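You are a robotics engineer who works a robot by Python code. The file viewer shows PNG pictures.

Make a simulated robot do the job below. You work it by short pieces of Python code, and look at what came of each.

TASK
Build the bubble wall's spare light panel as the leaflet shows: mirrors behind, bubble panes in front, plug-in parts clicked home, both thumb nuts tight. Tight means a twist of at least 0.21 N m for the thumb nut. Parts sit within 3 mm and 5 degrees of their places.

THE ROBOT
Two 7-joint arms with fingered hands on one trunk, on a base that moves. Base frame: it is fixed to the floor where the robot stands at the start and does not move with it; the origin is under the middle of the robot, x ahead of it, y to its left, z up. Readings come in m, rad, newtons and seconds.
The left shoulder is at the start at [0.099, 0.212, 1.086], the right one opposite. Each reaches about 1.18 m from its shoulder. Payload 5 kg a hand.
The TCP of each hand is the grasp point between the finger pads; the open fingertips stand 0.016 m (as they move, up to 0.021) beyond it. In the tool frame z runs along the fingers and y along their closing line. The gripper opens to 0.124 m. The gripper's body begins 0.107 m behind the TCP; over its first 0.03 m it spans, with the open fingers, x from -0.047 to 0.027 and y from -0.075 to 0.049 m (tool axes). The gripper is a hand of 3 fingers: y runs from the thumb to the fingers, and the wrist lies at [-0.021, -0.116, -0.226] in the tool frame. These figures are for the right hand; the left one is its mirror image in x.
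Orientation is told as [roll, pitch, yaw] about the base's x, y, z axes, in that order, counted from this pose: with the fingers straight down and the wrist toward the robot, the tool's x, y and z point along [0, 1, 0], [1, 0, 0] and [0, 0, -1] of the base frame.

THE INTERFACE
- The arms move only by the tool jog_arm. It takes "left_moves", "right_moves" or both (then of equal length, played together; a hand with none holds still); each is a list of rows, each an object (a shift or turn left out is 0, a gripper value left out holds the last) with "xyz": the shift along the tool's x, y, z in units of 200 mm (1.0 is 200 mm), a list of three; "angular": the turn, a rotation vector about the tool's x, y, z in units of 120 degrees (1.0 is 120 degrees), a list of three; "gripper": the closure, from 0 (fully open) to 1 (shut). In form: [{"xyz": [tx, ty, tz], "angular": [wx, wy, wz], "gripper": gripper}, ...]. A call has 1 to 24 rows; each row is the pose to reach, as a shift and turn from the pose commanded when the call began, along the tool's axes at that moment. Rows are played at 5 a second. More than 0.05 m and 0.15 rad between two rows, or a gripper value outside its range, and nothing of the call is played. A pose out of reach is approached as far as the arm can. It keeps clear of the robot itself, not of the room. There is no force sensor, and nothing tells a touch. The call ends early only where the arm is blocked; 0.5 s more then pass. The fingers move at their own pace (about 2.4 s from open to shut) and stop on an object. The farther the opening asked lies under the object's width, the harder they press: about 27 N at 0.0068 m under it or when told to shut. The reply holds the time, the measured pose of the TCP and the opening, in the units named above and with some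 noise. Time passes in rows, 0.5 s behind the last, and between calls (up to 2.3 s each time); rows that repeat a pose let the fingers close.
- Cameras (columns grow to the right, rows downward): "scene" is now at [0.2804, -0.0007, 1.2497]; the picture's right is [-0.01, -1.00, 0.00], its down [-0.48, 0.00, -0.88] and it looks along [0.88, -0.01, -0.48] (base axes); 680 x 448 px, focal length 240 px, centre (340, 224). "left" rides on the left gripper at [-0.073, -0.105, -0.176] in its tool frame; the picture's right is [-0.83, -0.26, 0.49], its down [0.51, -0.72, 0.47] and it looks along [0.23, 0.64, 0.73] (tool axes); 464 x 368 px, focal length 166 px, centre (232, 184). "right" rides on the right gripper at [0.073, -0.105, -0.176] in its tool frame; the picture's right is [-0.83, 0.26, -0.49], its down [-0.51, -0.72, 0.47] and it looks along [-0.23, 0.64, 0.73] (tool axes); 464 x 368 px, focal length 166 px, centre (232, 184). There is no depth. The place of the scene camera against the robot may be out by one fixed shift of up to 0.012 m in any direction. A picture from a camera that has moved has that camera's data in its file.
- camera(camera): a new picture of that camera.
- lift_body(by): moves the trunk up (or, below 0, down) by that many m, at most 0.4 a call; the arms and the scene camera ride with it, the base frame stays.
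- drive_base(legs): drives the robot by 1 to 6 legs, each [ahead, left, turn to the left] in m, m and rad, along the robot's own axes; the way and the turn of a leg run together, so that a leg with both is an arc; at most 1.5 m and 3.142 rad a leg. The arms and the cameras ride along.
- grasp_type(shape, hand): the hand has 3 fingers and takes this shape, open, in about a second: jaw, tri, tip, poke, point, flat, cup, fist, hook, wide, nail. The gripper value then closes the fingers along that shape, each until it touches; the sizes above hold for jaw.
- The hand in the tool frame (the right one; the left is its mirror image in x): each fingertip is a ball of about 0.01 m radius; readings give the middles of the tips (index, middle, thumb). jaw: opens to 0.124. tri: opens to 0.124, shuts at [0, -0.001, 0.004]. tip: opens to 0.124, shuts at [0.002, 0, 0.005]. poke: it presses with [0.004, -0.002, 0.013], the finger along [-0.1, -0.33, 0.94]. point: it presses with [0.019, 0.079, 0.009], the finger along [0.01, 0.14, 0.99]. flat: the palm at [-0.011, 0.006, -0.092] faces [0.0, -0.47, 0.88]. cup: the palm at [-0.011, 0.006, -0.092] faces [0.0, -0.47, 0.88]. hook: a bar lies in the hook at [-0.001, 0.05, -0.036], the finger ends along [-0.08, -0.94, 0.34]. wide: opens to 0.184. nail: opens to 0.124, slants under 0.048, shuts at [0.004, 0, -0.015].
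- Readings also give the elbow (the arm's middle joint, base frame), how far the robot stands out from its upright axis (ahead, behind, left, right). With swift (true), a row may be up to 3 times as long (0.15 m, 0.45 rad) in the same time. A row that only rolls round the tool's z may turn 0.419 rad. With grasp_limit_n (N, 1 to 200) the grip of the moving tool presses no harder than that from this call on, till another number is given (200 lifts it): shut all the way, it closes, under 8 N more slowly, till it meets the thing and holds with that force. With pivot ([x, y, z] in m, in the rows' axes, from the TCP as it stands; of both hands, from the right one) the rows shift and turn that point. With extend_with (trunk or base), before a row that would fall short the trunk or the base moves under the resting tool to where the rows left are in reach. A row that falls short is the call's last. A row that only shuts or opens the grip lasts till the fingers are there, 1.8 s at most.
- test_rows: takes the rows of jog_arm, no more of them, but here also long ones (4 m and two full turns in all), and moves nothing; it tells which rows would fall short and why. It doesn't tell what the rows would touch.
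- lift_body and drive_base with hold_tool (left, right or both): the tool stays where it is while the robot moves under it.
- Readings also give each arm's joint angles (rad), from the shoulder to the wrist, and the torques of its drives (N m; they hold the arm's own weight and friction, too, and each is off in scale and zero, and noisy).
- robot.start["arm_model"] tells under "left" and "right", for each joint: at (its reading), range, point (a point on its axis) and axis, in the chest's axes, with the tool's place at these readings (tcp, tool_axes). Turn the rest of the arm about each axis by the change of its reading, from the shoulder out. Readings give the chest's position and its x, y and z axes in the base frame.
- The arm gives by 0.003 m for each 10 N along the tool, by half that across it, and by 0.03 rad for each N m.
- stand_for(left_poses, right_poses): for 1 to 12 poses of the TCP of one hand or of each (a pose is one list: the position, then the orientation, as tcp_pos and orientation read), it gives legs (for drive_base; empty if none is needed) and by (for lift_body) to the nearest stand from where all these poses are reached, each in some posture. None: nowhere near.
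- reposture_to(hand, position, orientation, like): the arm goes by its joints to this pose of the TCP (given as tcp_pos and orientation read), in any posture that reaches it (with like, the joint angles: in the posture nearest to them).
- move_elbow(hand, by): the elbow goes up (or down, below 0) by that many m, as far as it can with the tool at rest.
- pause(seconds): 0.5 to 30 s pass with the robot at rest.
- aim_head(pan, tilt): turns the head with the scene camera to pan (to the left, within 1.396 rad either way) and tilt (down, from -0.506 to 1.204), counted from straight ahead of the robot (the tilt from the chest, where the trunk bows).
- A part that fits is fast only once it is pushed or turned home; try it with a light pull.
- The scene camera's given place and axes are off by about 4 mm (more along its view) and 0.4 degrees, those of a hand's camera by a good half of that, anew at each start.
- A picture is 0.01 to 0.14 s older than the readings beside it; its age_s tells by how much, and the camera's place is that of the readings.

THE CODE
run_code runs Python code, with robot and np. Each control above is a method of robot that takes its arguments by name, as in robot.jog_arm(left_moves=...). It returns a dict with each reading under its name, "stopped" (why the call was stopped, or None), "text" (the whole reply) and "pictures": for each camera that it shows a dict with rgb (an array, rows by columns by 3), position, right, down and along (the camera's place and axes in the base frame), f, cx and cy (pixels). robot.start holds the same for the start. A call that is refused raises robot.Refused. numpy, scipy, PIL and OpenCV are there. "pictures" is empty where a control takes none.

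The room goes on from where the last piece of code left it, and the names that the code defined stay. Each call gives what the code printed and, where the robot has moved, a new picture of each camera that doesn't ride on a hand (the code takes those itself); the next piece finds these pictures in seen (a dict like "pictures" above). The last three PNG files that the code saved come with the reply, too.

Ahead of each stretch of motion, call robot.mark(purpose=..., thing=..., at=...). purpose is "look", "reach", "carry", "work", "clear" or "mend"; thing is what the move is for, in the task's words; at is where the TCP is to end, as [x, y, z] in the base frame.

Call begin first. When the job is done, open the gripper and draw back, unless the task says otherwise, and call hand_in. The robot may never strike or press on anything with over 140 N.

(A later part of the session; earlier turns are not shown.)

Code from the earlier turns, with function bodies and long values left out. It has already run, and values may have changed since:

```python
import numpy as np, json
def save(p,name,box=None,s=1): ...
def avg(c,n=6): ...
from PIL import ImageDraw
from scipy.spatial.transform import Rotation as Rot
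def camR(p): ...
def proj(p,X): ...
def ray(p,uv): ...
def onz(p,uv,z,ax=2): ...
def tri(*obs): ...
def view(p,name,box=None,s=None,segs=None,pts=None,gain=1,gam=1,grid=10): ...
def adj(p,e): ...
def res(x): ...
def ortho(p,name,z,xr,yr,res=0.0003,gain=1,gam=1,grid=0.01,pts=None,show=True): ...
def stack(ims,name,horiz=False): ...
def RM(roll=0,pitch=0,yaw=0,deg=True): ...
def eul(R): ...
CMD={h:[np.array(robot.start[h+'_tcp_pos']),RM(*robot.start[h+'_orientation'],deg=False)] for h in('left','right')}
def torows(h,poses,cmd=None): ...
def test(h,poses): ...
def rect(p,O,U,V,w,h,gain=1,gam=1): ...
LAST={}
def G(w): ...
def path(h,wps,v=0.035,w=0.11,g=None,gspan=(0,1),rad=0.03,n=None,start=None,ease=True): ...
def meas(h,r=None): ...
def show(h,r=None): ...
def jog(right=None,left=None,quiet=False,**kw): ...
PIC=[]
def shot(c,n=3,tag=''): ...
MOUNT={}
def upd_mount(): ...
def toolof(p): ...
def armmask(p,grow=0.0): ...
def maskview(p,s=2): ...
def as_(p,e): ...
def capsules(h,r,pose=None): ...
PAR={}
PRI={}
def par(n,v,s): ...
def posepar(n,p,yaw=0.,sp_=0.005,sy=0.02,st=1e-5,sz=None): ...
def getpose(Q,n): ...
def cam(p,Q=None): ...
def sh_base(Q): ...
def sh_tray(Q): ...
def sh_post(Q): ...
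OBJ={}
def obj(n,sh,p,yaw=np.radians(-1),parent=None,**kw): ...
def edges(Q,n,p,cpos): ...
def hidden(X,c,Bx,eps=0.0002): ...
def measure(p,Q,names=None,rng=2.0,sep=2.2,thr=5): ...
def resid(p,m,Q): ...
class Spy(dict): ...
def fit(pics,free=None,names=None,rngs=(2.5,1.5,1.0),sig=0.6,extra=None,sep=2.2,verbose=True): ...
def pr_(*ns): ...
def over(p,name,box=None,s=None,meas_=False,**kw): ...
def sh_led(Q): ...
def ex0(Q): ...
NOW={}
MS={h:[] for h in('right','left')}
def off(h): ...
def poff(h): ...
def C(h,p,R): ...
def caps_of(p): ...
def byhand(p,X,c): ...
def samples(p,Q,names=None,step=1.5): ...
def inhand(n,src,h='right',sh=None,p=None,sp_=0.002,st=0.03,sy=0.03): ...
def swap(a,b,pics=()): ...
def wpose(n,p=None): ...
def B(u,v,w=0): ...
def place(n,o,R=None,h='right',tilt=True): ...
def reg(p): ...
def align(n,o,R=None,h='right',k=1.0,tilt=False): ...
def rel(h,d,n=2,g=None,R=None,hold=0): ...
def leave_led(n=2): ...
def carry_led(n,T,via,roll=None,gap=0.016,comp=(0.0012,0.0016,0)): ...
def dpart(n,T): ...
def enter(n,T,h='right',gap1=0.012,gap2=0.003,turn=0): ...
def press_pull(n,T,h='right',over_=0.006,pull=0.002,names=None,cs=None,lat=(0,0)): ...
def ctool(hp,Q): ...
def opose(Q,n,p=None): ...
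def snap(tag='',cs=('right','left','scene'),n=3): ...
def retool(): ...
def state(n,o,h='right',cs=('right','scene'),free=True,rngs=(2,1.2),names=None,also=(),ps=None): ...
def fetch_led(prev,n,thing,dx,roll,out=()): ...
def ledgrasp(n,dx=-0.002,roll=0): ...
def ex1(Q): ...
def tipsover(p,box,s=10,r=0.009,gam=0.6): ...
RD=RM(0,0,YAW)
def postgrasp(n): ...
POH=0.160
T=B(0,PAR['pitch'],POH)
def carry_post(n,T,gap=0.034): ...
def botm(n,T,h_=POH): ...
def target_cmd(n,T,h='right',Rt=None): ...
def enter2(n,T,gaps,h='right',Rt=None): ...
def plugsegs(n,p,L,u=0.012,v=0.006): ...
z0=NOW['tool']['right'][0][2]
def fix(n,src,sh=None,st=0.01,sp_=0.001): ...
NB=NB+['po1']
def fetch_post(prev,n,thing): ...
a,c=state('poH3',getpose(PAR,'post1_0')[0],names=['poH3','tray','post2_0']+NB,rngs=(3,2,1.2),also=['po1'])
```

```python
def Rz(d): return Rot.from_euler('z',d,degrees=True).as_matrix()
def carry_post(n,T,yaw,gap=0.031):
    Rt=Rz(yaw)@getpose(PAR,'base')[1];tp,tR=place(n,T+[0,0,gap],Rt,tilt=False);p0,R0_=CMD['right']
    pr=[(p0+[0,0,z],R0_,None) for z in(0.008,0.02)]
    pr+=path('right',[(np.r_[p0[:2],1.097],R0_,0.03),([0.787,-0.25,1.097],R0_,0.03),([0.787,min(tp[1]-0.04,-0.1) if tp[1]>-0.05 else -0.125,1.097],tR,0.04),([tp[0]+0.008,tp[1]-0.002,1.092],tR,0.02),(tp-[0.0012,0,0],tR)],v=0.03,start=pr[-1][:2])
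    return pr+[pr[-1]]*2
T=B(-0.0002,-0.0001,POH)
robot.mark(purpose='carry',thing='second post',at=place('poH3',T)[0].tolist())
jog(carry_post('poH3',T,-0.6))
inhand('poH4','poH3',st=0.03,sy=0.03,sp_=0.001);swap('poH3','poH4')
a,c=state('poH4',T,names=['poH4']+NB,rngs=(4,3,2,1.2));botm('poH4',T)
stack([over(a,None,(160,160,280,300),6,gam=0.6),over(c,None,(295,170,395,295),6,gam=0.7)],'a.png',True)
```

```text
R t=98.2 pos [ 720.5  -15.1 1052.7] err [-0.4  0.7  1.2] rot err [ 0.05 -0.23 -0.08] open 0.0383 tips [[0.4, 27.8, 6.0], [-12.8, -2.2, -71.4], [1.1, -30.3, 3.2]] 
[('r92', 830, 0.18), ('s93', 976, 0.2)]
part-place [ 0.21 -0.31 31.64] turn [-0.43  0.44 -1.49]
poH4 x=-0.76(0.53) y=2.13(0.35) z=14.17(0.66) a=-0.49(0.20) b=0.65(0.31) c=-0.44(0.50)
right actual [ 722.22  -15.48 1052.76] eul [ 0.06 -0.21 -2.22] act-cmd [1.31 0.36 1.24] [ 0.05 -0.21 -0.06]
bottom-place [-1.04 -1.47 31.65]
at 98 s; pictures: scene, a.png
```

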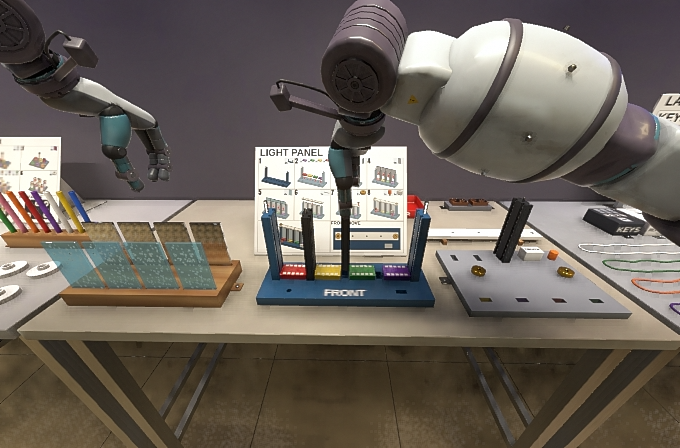

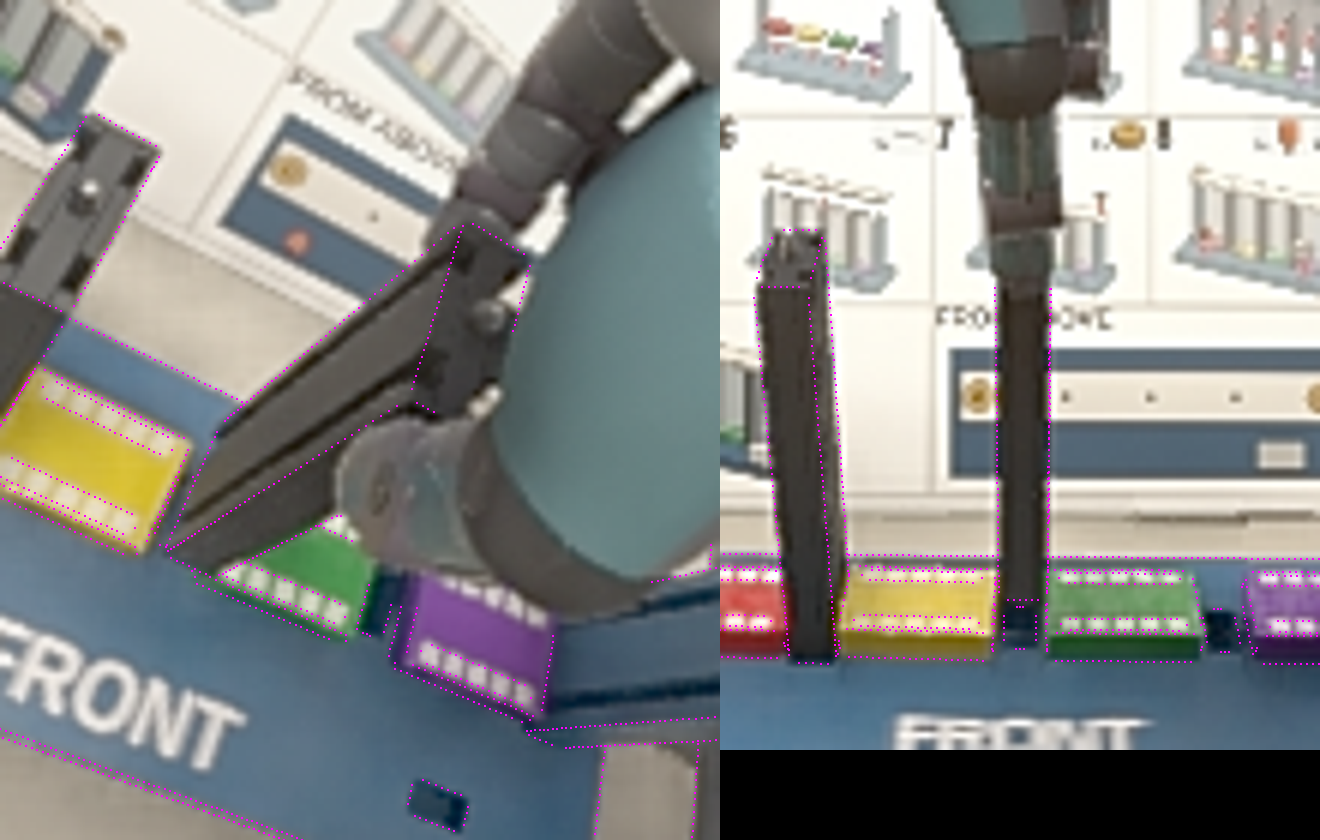

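```python
def foot_cmd(n,T,yaw,h_=POH,pitch=True,h='right'):
    "command that brings the foot onto its place (height kept), turning only about y and z"
    w,R=opose(PAR,n,NOW);Rb=getpose(PAR,'base')[1];e=Rot.from_matrix(Rb.T@R).as_euler('xyz',degrees=True)
    dR=Rb@Rot.from_euler('yz',[-e[1] if pitch else 0,yaw-e[2]],degrees=True).as_matrix()@Rb.T
    f=w+R@[0,0,-h_];tp,tR=NOW['tool'][h];ft=T-[0,0,h_]
    return CMD[h][0]+(ft+dR@(tp-f)-tp),dR@CMD[h][1]
def settle(n,T,k=2,dt=0.85):
    ds=[]
    for i in range(k):
        if i: LAST['r']=robot.pause(seconds=dt)
        state(n,T,names=[n]+NB);ds.append(botm(n,T))
    return np.mean(ds,0)
p,R=foot_cmd('poH4',T,-0.6)
jog([(p+[0,0,g],R,None) for g in(0.027,0.021,0.017,0.0155)])
d=settle('poH4',T);print(d*1000)
a,c=NOW['right'],NOW['scene']
stack([over(a,None,(170,220,230,270),12,gam=0.6),over(c,None,(323,250,368,290),14,gam=0.7)],'a.png',True)
```

```text
R t=99.4 pos [ 723.5  -14.3 1034. ] err [ 2.6  0.1 -1.4] rot err [ 0.1  -0.31 -0.17] open 0.0383 tips [[0.4, 27.8, 6.0], [-12.8, -2.2, -71.4], [1.1, -30.3, 3.2]] 
[('r94', 874, 0.16), ('s95', 939, 0.21)]
part-place [ 0.79  0.85 13.72] turn [-0.17  0.09 -0.59]
poH4 x=-0.84(0.47) y=2.18(0.36) z=14.08(0.64) a=-0.29(0.23) b=0.79(0.24) c=-0.36(0.57)
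right actual [ 723.05  -14.35 1034.94] eul [ 0.12 -0.69 -1.39] act-cmd [ 2.18  0.01 -0.44] [ 0.1  -0.26 -0.12]
bottom-place [ 0.53  0.37 13.72]
[('r96', 870, 0.17), ('s97', 940, 0.21)]
part-place [ 0.79  0.9  13.63] turn [-0.27  0.09 -0.53]
poH4 x=-0.83(0.48) y=2.20(0.36) z=14.03(0.63) a=-0.40(0.24) b=0.76(0.24) c=-0.30(0.59)
right actual [ 723.04  -14.32 1034.9 ] eul [ 0.13 -0.68 -1.39] act-cmd [ 2.16  0.04 -0.49] [ 0.11 -0.24 -0.13]
bottom-place [ 0.54  0.15 13.63]
[ 0.5347  0.2587 13.6776]
at 100 s; pictures: scene, a.png
```

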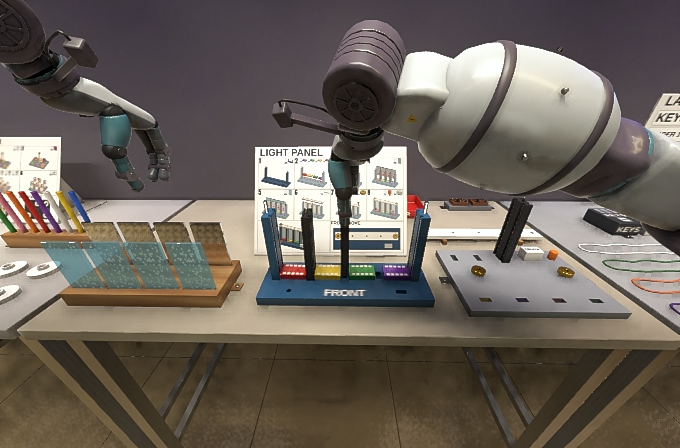

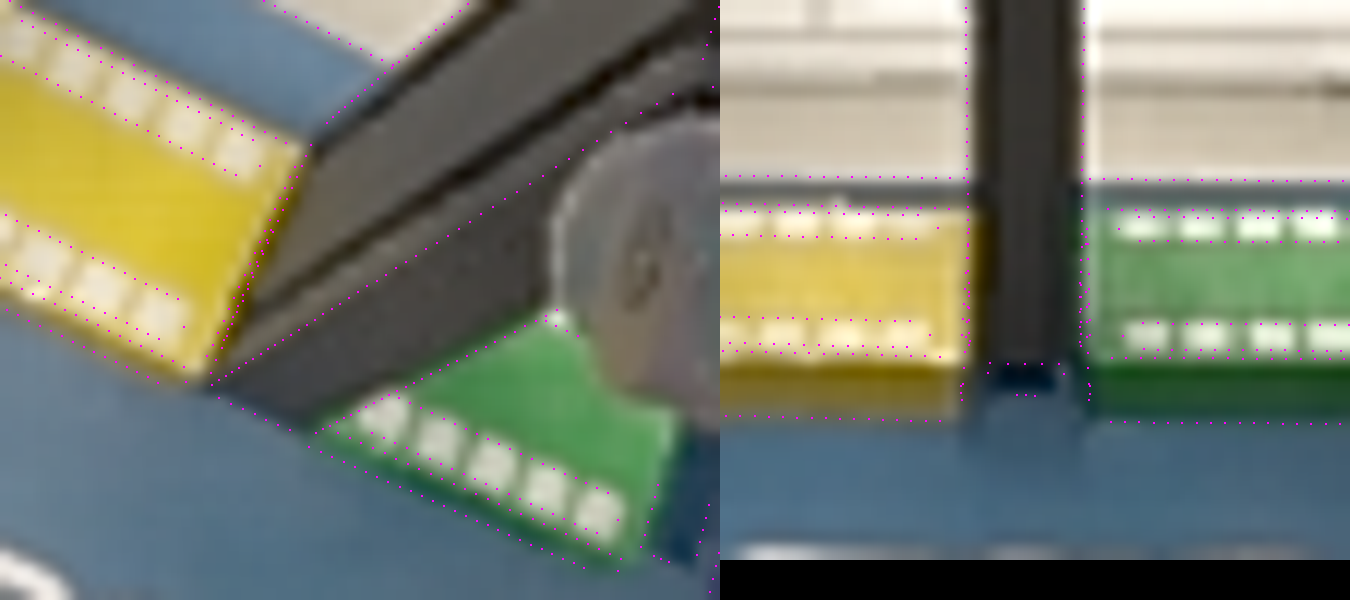

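```python
def post_in(n,T,d):
    p0,R0_=CMD['right'];q=p0-[d[0]*1.2,d[1]*1.2,0]
    robot.mark(purpose='work',thing=THING,at=place(n,T)[0].tolist())
    jog([(q,R0_,None),(q,R0_,None)]+[(q+[0,0,-z],R0_,None) for z in(0.0015,0.0035,0.006)])
    state(n,T,names=[n]+NB);d2=botm(n,T)
    if d2[2]<0.0105 and off('right')[0][2]<0.002:
        lat=dpart(n,T)[:2]
        ok,ps=press_pull(n,T,names=[n]+NB,pull=0.0045,lat=lat,over_=0.008);botm(n,T);return ok
    print('STALLED');return False
THING='second post'
post_in('poH4',T,d)
a,c=NOW['right'],NOW['scene']
stack([over(a,None,(160,160,280,300),6,gam=0.6),over(c,None,(295,170,395,295),6,gam=0.7)],'a.png',True)
```

```text
R t=101.5 pos [ 721.3  -14.3 1029. ] err [ 1.1  0.4 -0.4] rot err [ 0.1  -0.31 -0.17] open 0.0383 tips [[0.4, 27.8, 6.0], [-12.8, -2.2, -71.4], [1.1, -30.3, 3.2]] 
[('r98', 921, 0.17), ('s99', 935, 0.21)]
part-place [-0.07  1.09  7.83] turn [-0.31  0.06 -0.37]
poH4 x=-0.86(0.49) y=2.19(0.35) z=14.11(0.61) a=-0.40(0.19) b=0.73(0.23) c=-0.14(0.57)
right actual [ 722.22  -14.11 1029.02] eul [ 0.09 -0.67 -1.4 ] act-cmd [ 1.98  0.56 -0.36] [ 0.08 -0.24 -0.13]
bottom-place [-0.24  0.23  7.83]
[('r100', 930, 0.18), ('s101', 912, 0.2)]
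part-place [ 0.43  0.25 -1.23] turn [-0.22 -0.01 -0.7 ]
poH4 x=0.02(0.55) y=2.26(0.38) z=14.65(0.72) a=-0.52(0.33) b=0.91(0.46) c=-0.41(0.62)
right actual [ 721.88  -14.96 1019.39] eul [ 0.3  -0.92 -1.45] act-cmd [1.59 0.8  6.21] [ 0.28 -0.49 -0.18]
tq [41.36, -3.89, 14.84, -0.92, 0.37, 0.07, -0.67]
[('r102', 934, 0.19), ('s103', 932, 0.21)]
part-place [ 0.47  0.27 -0.43] turn [-0.11  0.13 -0.66]
poH4 x=-0.59(0.48) y=2.26(0.36) z=13.78(0.62) a=-0.20(0.24) b=0.72(0.24) c=-0.42(0.60)
right actual [ 722.43  -15.01 1021.08] eul [ 0.08 -0.59 -1.4 ] act-cmd [ 2.15  0.75 -2.81] [ 0.07 -0.15 -0.13]
tq [53.73, -3.31, 26.17, -2.26, -1.66, -0.68, -0.49]
pull: hand rose 1.69 mm, lag -2.81 mm
bottom-place [ 0.1  -0.04 -0.43]
at 103 s; pictures: scene, a.png
```

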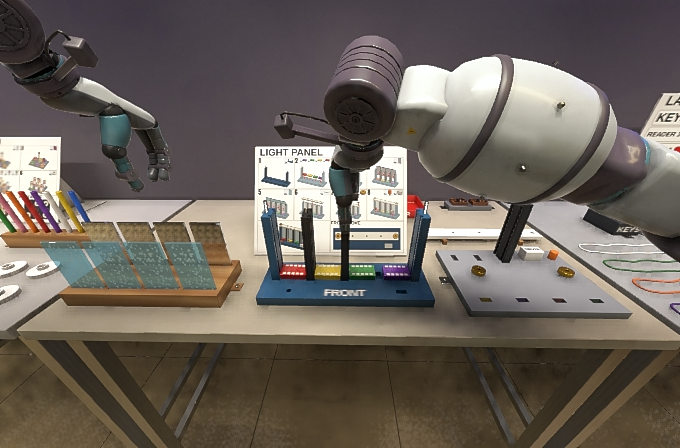

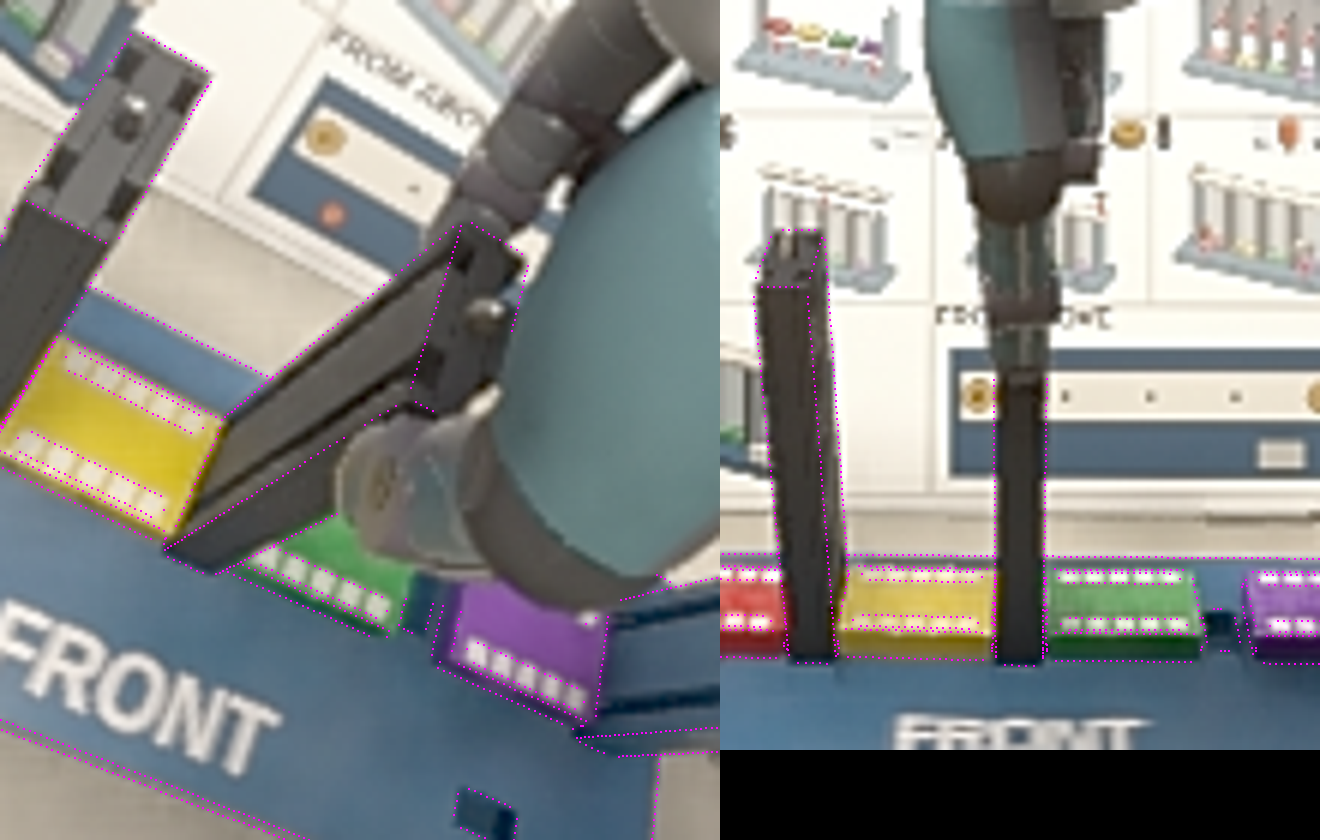

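```python
fix('po2','poH4');NB=NB+['po2']
def postgrasp(n):
    o=getpose(PAR,n)[0]; return o+np.array([0.0004,-0.0002,-0.014])
fetch_post('second post','post2_0','third post')
inhand('poH5','post2_0',st=0.02,sy=0.04,p=dict(tool={'right':meas('right')}));swap('post2_0','poH5')
a,c=state('poH5',getpose(PAR,'post2_0')[0],names=['poH5','tray']+NB,rngs=(3,2,1.2),also=['po1','po2']);pr_('po1','po2')
stack([over(a,None,(160,160,280,280),7,gam=0.6),over(c,None,(460,170,560,280),7,gam=0.7)],'a.png',True)
view(a,'b.png',s=3)
```

```text
R t=110.0 pos [ 791.5 -419.7 1013.4] err [ 0.6  0.3 -1.2] rot err [ 0.17 -0.06 -0.15] open 0.0371 tips [[1.1, 28.6, 5.0], [-13.0, -5.0, -63.4], [-0.6, -28.5, 3.4]] 
[('r104', 627, 0.23), ('s105', 1530, 0.19)]
part-place [-0.92  0.55  0.37] turn [-0.01 -0.01 -0.17]
poH5 x=-0.93(0.62) y=1.54(0.48) z=14.85(0.75) a=-0.20(0.20) b=0.02(0.24) c=0.05(0.68)
right actual [ 791.66 -420.38 1014.1 ] eul [ 0.19 -0.03 -1.39] act-cmd [ 0.79 -0.35 -0.49] [ 0.19 -0.03 -0.22]
po1 x=-0.09(0.88) y=78.08(0.46) z=159.48(0.62) a=-0.23(0.31) b=0.14(0.41) c=-0.10(0.70)
po2 x=0.12(0.88) y=-0.39(0.37) z=159.39(0.61) a=-0.04(0.31) b=0.19(0.39) c=-0.86(0.85)
at 110 s; pictures: scene, a.png, b.png
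```

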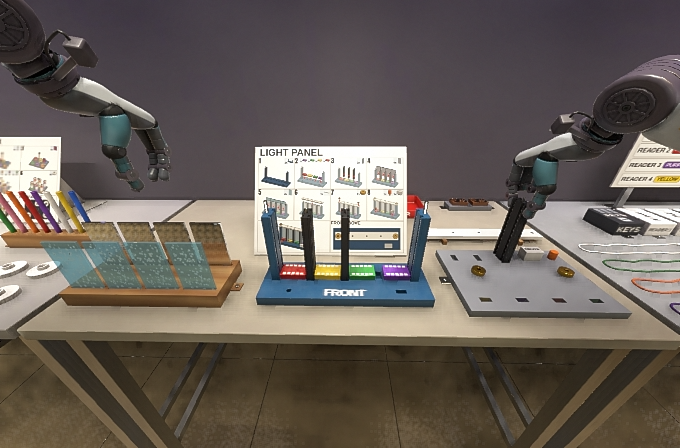

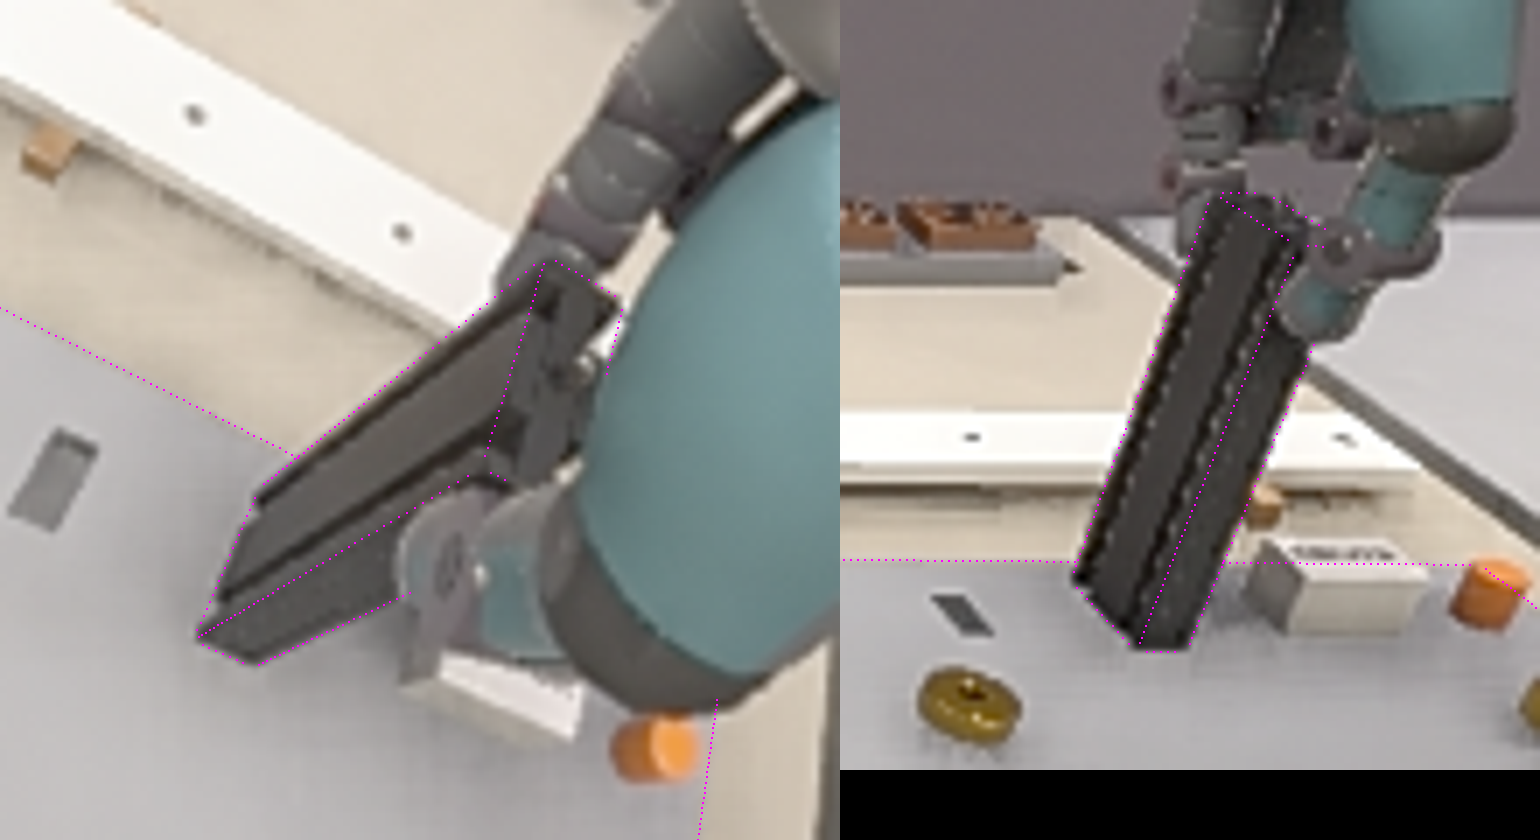

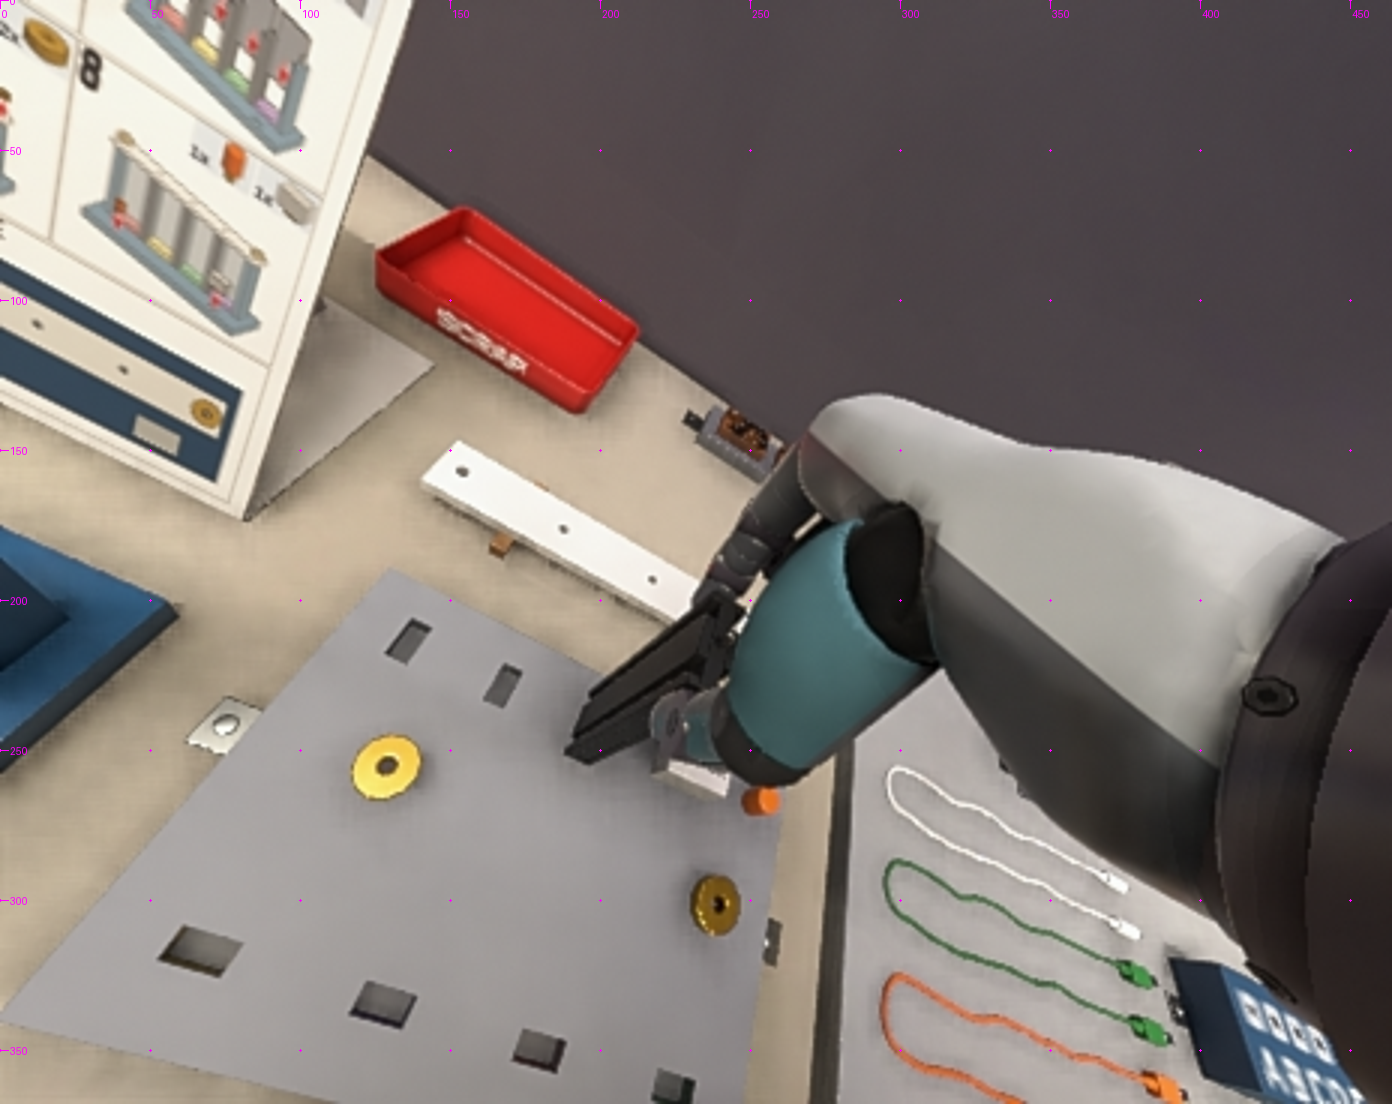

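```python
T=B(-0.0002,-0.07806,POH);THING='third post'
robot.mark(purpose='carry',thing=THING,at=place('poH5',T)[0].tolist())
pr=carry_post('poH5',T,0.2,gap=0.026)[:-2]
pr+=[(pr[-1][0]+[0,0,-z],pr[-1][1],None) for z in(0.005,0.008,0.009)]
jog(pr)
inhand('poH6','poH5',st=0.03,sy=0.03,sp_=0.001);swap('poH5','poH6')
a,c=state('poH6',T,names=['poH6']+NB,rngs=(4,3,2,1.2));botm('poH6',T)
stack([over(a,None,(160,160,280,300),6,gam=0.6),over(c,None,(335,170,435,295),6,gam=0.7)],'a.png',True)
```

```text
R t=114.6 pos [ 720.1  -92.  1038.5] err [0.7 0.5 1.1] rot err [ 0.17 -0.06 -0.3 ] open 0.0377 tips [[1.1, 28.6, 5.0], [-13.1, -2.4, -71.0], [-0.3, -29.8, 2.4]] 
[('r106', 1056, 0.17), ('s107', 1048, 0.22)]
part-place [-0.34  0.43 17.33] turn [-0.47 -0.04 -0.11]
poH6 x=-0.99(0.52) y=1.73(0.36) z=14.53(0.66) a=-0.62(0.22) b=0.13(0.25) c=0.03(0.55)
right actual [ 720.36  -92.24 1038.09] eul [ 0.16 -0.17 -1.29] act-cmd [0.96 0.28 0.65] [ 0.15 -0.17 -0.28]
bottom-place [-0.22 -0.88 17.34]
at 115 s; pictures: scene, a.png
```

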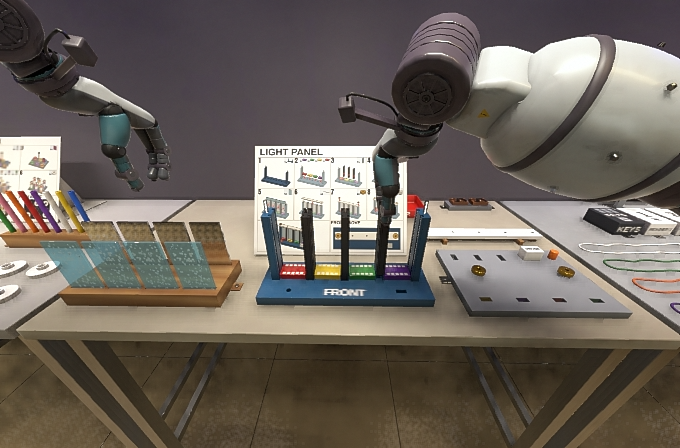

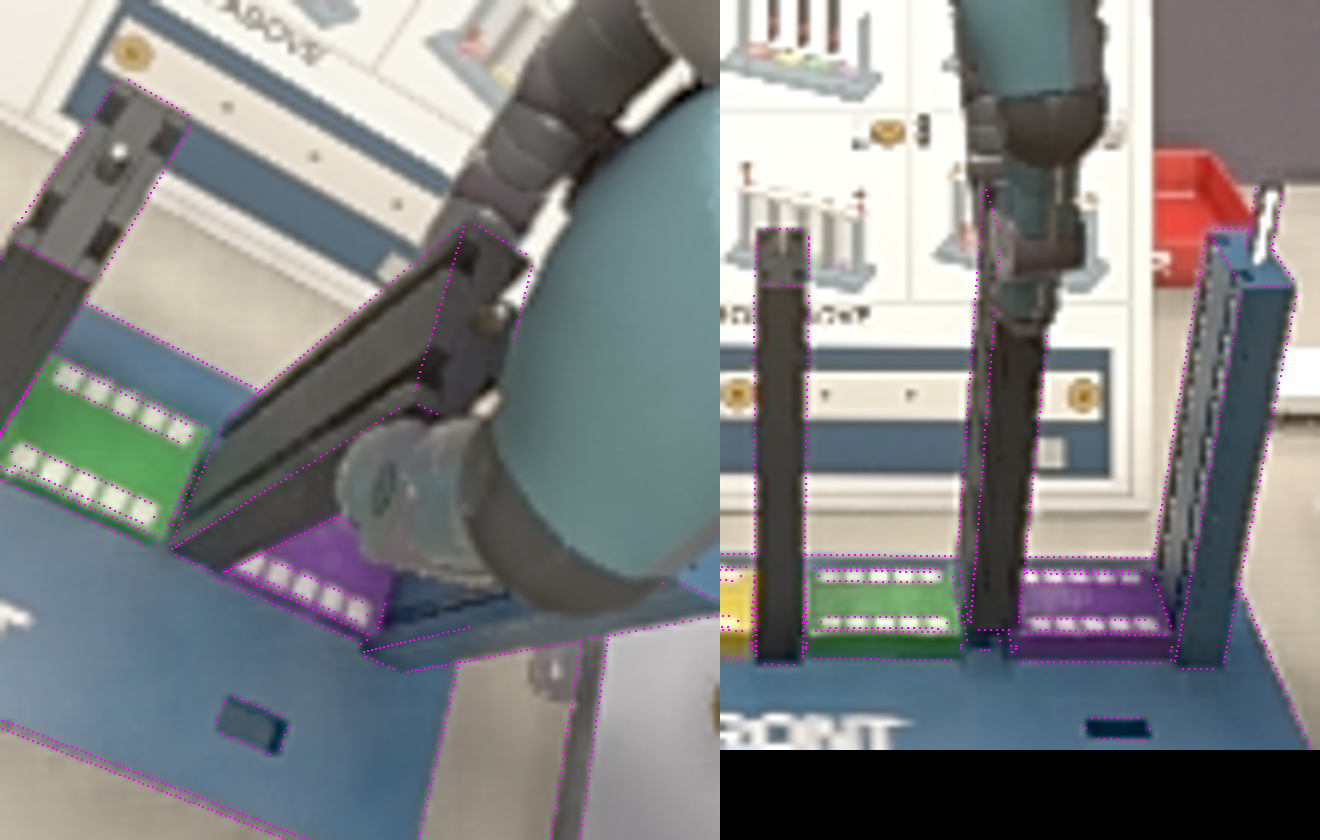

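```python
p,R=foot_cmd('poH6',T,0.2)
jog([(p+[-0.0003,-0.0002,g],R,None) for g in(0.016,0.0148,0.0148)])
d=settle('poH6',T);print(d*1000)
```

```text
R t=115.3 pos [ 720.2  -91.4 1035.3] err [0.7 0.4 0.4] rot err [ 0.23 -0.1  -0.09] open 0.0377 tips [[1.1, 28.6, 5.0], [-13.1, -2.4, -71.0], [-0.3, -29.8, 2.4]] 
[('r108', 1079, 0.17), ('s109', 1052, 0.23)]
part-place [ 0.04  0.45 14.62] turn [-0.22  0.05  0.5 ]
poH6 x=-0.96(0.53) y=1.57(0.36) z=14.41(0.66) a=-0.42(0.22) b=0.17(0.25) c=0.12(0.55)
right actual [ 720.72  -92.05 1035.5 ] eul [ 0.2  -0.12 -0.78] act-cmd [ 1.27 -0.21  0.6 ] [ 0.19 -0.16 -0.08]
bottom-place [-0.1  -0.18 14.62]
[('r110', 1085, 0.17), ('s111', 1054, 0.22)]
part-place [ 0.08  0.44 14.17] turn [-0.24  0.05  0.5 ]
poH6 x=-0.99(0.51) y=1.58(0.35) z=14.46(0.65) a=-0.44(0.22) b=0.17(0.24) c=0.12(0.54)
right actual [ 720.8   -92.07 1035.  ] eul [ 0.2  -0.12 -0.78] act-cmd [ 1.34 -0.23  0.1 ] [ 0.19 -0.16 -0.07]
bottom-place [-0.05 -0.23 14.17]
[-0.073  -0.2052 14.3994]
at 116 s; pictures: scene
```

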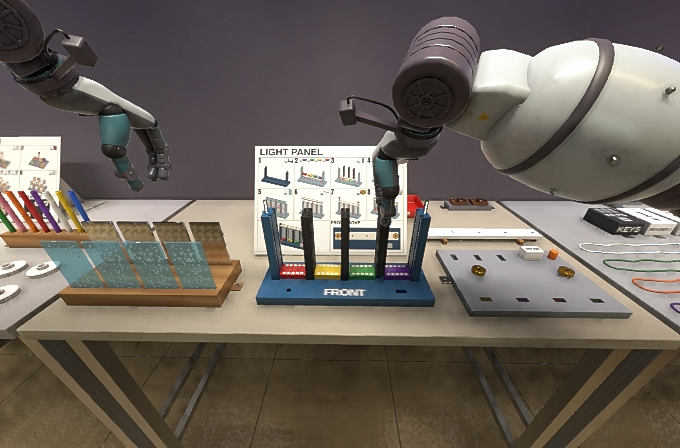

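```python
post_in('poH6',T,d*[1,0.7,1])
a,c=NOW['right'],NOW['scene']
stack([over(a,None,(160,160,280,300),6,gam=0.6),over(c,None,(335,170,435,295),6,gam=0.7)],'a.png',True)
```

```text
R t=117.5 pos [ 721.3  -92.  1028.4] err [ 1.8 -0.3 -0.5] rot err [ 0.23 -0.1  -0.09] open 0.0377 tips [[1.1, 28.6, 5.0], [-13.1, -2.4, -71.0], [-0.3, -29.8, 2.4]] 
[('r112', 1133, 0.18), ('s113', 1051, 0.22)]
part-place [0.7  0.38 7.95] turn [-0.08  0.25  0.55]
poH6 x=-0.86(0.52) y=1.49(0.36) z=14.41(0.64) a=-0.25(0.19) b=0.39(0.25) c=0.19(0.54)
right actual [ 721.29  -92.04 1028.84] eul [ 0.17 -0.13 -0.8 ] act-cmd [ 1.75 -0.38 -0.07] [ 0.17 -0.18 -0.09]
bottom-place [-0.    0.15  7.95]
[('r114', 1170, 0.19), ('s115', 1039, 0.21)]
part-place [ 0.21  0.26 -0.92] turn [-0.2   0.04  0.71]
poH6 x=-0.32(0.50) y=1.64(0.36) z=15.27(0.66) a=-0.49(0.23) b=0.37(0.24) c=0.32(0.56)
right actual [ 720.31  -92.27 1019.1 ] eul [ 0.28 -0.33 -0.78] act-cmd [ 1.48 -0.23  6.22] [ 0.28 -0.37 -0.07]
tq [37.32, -3.9, 13.31, -1.35, 0.29, 0.05, -0.7]
[('r116', 1164, 0.17), ('s117', 1042, 0.21)]
part-place [ 0.11  0.36 -0.25] turn [-0.2   0.09  0.58]
poH6 x=-0.92(0.50) y=1.83(0.35) z=14.32(0.63) a=-0.33(0.22) b=0.14(0.23) c=0.16(0.55)
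right actual [ 720.73  -92.41 1020.72] eul [ 0.14 -0.05 -0.74] act-cmd [ 1.9  -0.38 -2.89] [ 0.14 -0.1  -0.03]
tq [50.71, -2.9, 24.03, -2.7, -1.79, -0.88, -0.43]
pull: hand rose 1.61 mm, lag -2.89 mm
bottom-place [-0.12 -0.2  -0.25]
at 119 s; pictures: scene, a.png
```

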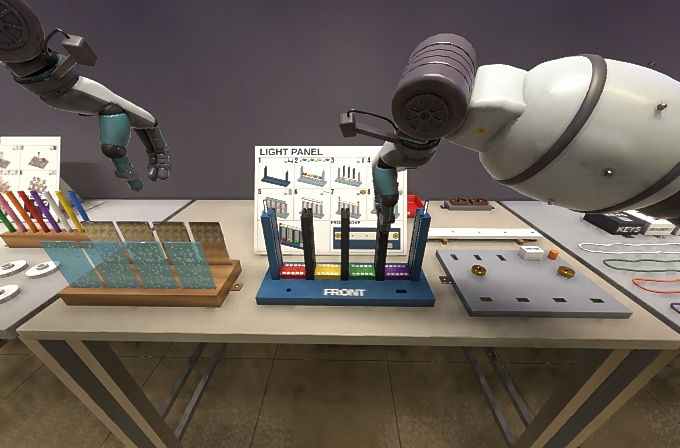

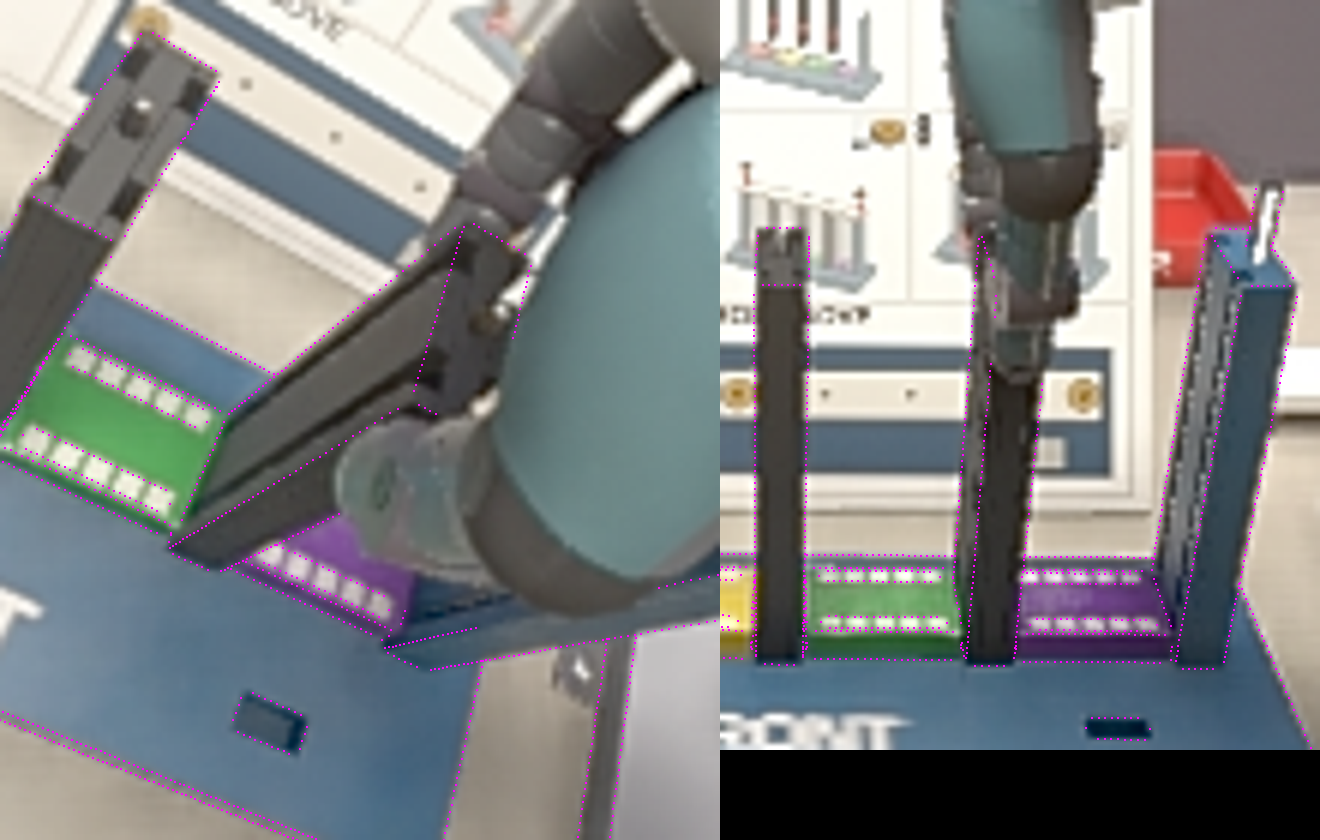

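```python
fix('po3','poH6');NB=NB+['po3'];swap('po3','po3')
byid={p['id']:p for p in PIC}
zt=PAR['base.z']+0.160
def bortho(p,v,du=0.028,dv=0.015,z=0.160,res=0.00008,gam=0.55,u=0):
    O=B(u+du,v+dv,z);U=B(u+du,v-dv,z)-O;V=B(u-du,v+dv,z)-O;w,h=int(2*dv/res),int(2*du/res)
    im=rect(cam(p),O,U,V,w,h,gam=gam);d=ImageDraw.Draw(im)
    st=2 if du<0.03 and dv<0.03 else 5
    for a in range(-int(du*1000)//st*st,int(du*1000)+1,st):
        y=(du-a/1000)/res
        if a%(2*st)==0: d.text((1,y-5),str(round(a+u*1000)),fill=(255,0,255))
        for b in range(-int(dv*1000)//st*st,int(dv*1000)+1,st):
            x=(dv-b/1000)/res;d.point([(x,y)],fill=(255,0,255))
            if a==0 and b%(2*st)==0: d.text((x-5,1),str(round(b+v*1000)),fill=(255,0,255))
    return im
stack([bortho(byid[8],0.156),bortho(byid[86],0.156),bortho(byid[100],0.078,z=0.1595),bortho(byid[114],0,z=0.1595)],'a.png',True)
view(byid[8],'b.png',(0,0,110,200),gam=0.8)
view(NOW['left'],'c.png',(165,190,385,345))
```

```text
at 119 s; pictures: a.png, b.png, c.png
```

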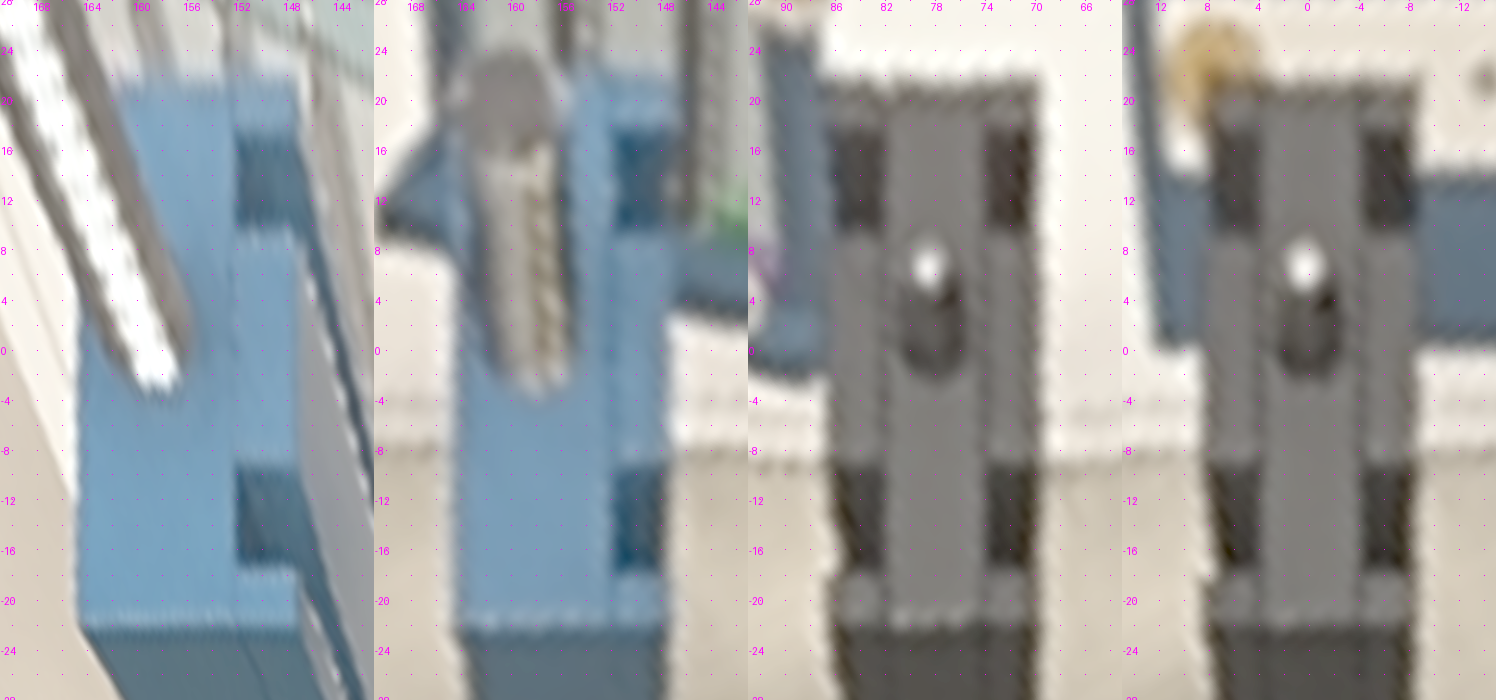

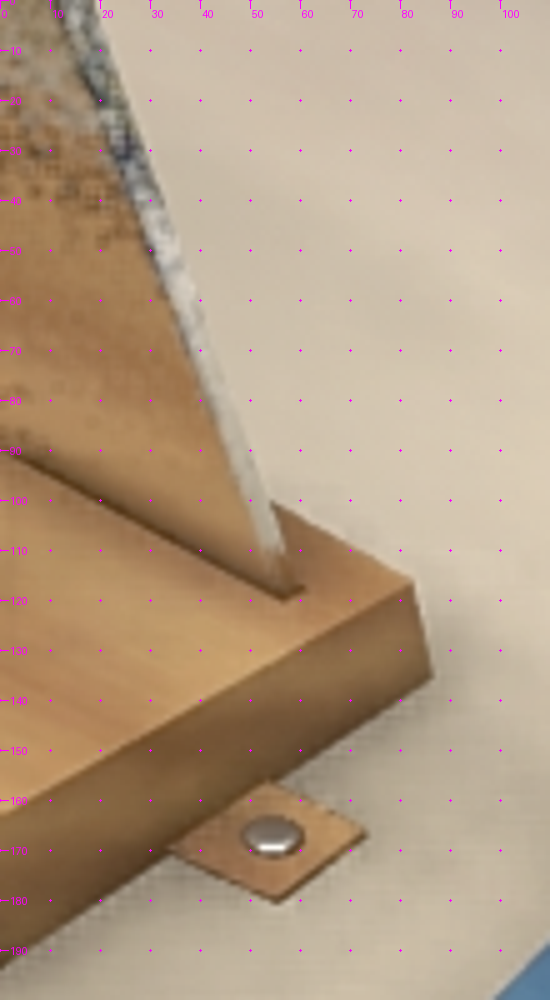

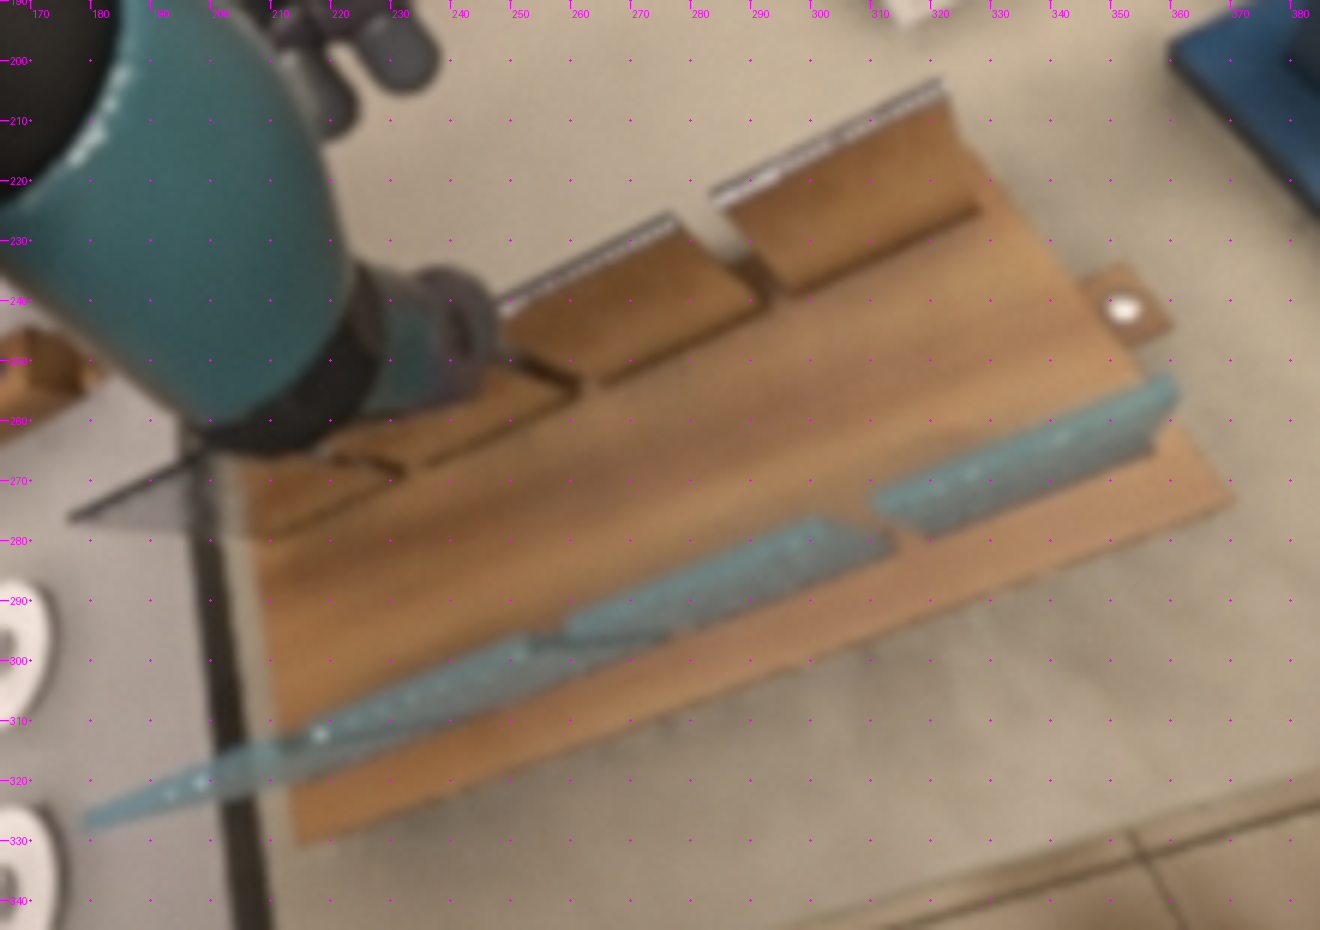

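```python
print(len(MS['left']),MOUNT['left'][0])
FREEZE=0
MOUNT['left']=(MOUNT['left'][0]+np.array([-0.00147,-0.00108,0.00141]),MOUNT['left'][1],0)
for n,v,s_ in [('gr.u',.0135,.0004),('gr.w',.004,.0003),('gr.d',.005,.0003),('rk.u',.058,.003),('rk.v',.165,.004),('rk.t',.034,.003),('pn.v',.0338,.001),('pn.t',.002,.0005),('pn.h',.145,.003),('bp.t',.002,.0005),('bp.v',.0338,.001),('bp.h',.145,.003)]: par(n,v,s_)
def grooves(Q,v,sg,z):
    "notch outlines in a post's top; v: the face, sg: the way into the post"
    S=[]
    for m in(1,-1):
        a,b=m*Q['gr.u']-Q['gr.w'],m*Q['gr.u']+Q['gr.w'];w=v+sg*Q['gr.d']
        S+=[('line',(a,v,z),(a,w,z)),('line',(b,v,z),(b,w,z)),('line',(a,w,z),(b,w,z))]
    return S
_shb=sh_base
def sh_base2(Q): return _shb(Q)+grooves(Q,Q['ep.v0'],1,Q['ep.h'])+grooves(Q,-Q['ep.v0'],-1,Q['ep.h'])
def sh_post2(Q): return sh_post(Q)+grooves(Q,Q['po.v'],-1,0)+grooves(Q,-Q['po.v'],1,0)
OBJ['base']=(sh_base2,None)
for n in('po1','po2','po3'): OBJ[n]=(sh_post2,'base')
def sh_rack(Q): return [('box',(-Q['rk.u'],-Q['rk.v'],-Q['rk.t']),(Q['rk.u'],Q['rk.v'],0))]
def sh_mir(Q): return [('box',(-Q['pn.t'],-Q['pn.v'],-Q['pn.h']),(Q['pn.t'],Q['pn.v'],0))]
def sh_pane(Q): return [('box',(-Q['bp.t'],-Q['bp.v'],-Q['bp.h']),(Q['bp.t'],Q['bp.v'],0))]
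La=cam(byid[4]);Sa=cam(byid[5]);L0a=cam(byid[1]);R8=cam(byid[8])
for k,o in [('m1TR',[(Sa,(220,222.7)),(La,(322,204)),(L0a,(242,242))]),('m1TL',[(Sa,(189.2,222.7)),(La,(283.5,223))]),('m2TR',[(Sa,(184.5,222.7)),(La,(277.5,226.5))]),('m4TL',[(Sa,(81.5,222.6)),(La,(176.5,276.5)),(L0a,(140,290.3))]),
 ('p1TR',[(Sa,(201,242.8)),(La,(360.5,253))]),('p1TL',[(Sa,(164.5,242.8)),(La,(310,273.5))]),('p4TL',[(Sa,(40.7,242.3)),(La,(178.5,327.5))]),
 ('rackFR',[(Sa,(217,296.3)),(La,(371,273))]),('rackBR',[(Sa,(239.3,260.3)),(R8,(83,116.5)),(L0a,(264,242.5))]),('rackFL',[(Sa,(59,294.3)),(La,(214.5,331.3))])]:
    print(k,*tri(*[(c,np.array(u)) for c,u in o]))
```

```text
57 [-0.0705 -0.1042 -0.1763]
m1TR [0.7445 0.2591 1.0028] [array([-0.4,  0.1]), array([-0. , -0.3]), array([ 0.3, -0.1])]
m1TL [0.7462 0.3262 1.0023] [array([-0.,  0.]), array([ 0., -0.])]
m2TR [0.7463 0.3374 1.002 ] [array([-0.4,  0.1]), array([ 0.1, -0.4])]
m4TL [0.7527 0.5677 1.0001] [array([0.4, 0.1]), array([-0.1,  0. ]), array([-0.1,  0.2])]
p1TR [0.6659 0.2596 1.0022] [array([-0.1,  0. ]), array([ 0. , -0.1])]
p1TL [0.6669 0.3285 1.0021] [array([ 0.3, -0.1]), array([-0.1,  0.3])]
p4TL [0.6714 0.5687 1.0012] [array([0.1, 0. ]), array([-0. ,  0.1])]
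rackFR [0.6455 0.2491 0.8857] [array([ 0.1, -0. ]), array([-0. ,  0.1])]
rackBR [0.7631 0.2459 0.8876] [array([ 0.4, -0. ]), array([-1. , -0.1]), array([-0.1, -0.1])]
rackFL [0.6523 0.5792 0.8859] [array([ 0.1, -0. ]), array([-0. ,  0.1])]
at 119 s; pictures: none, as the robot has not moved
```

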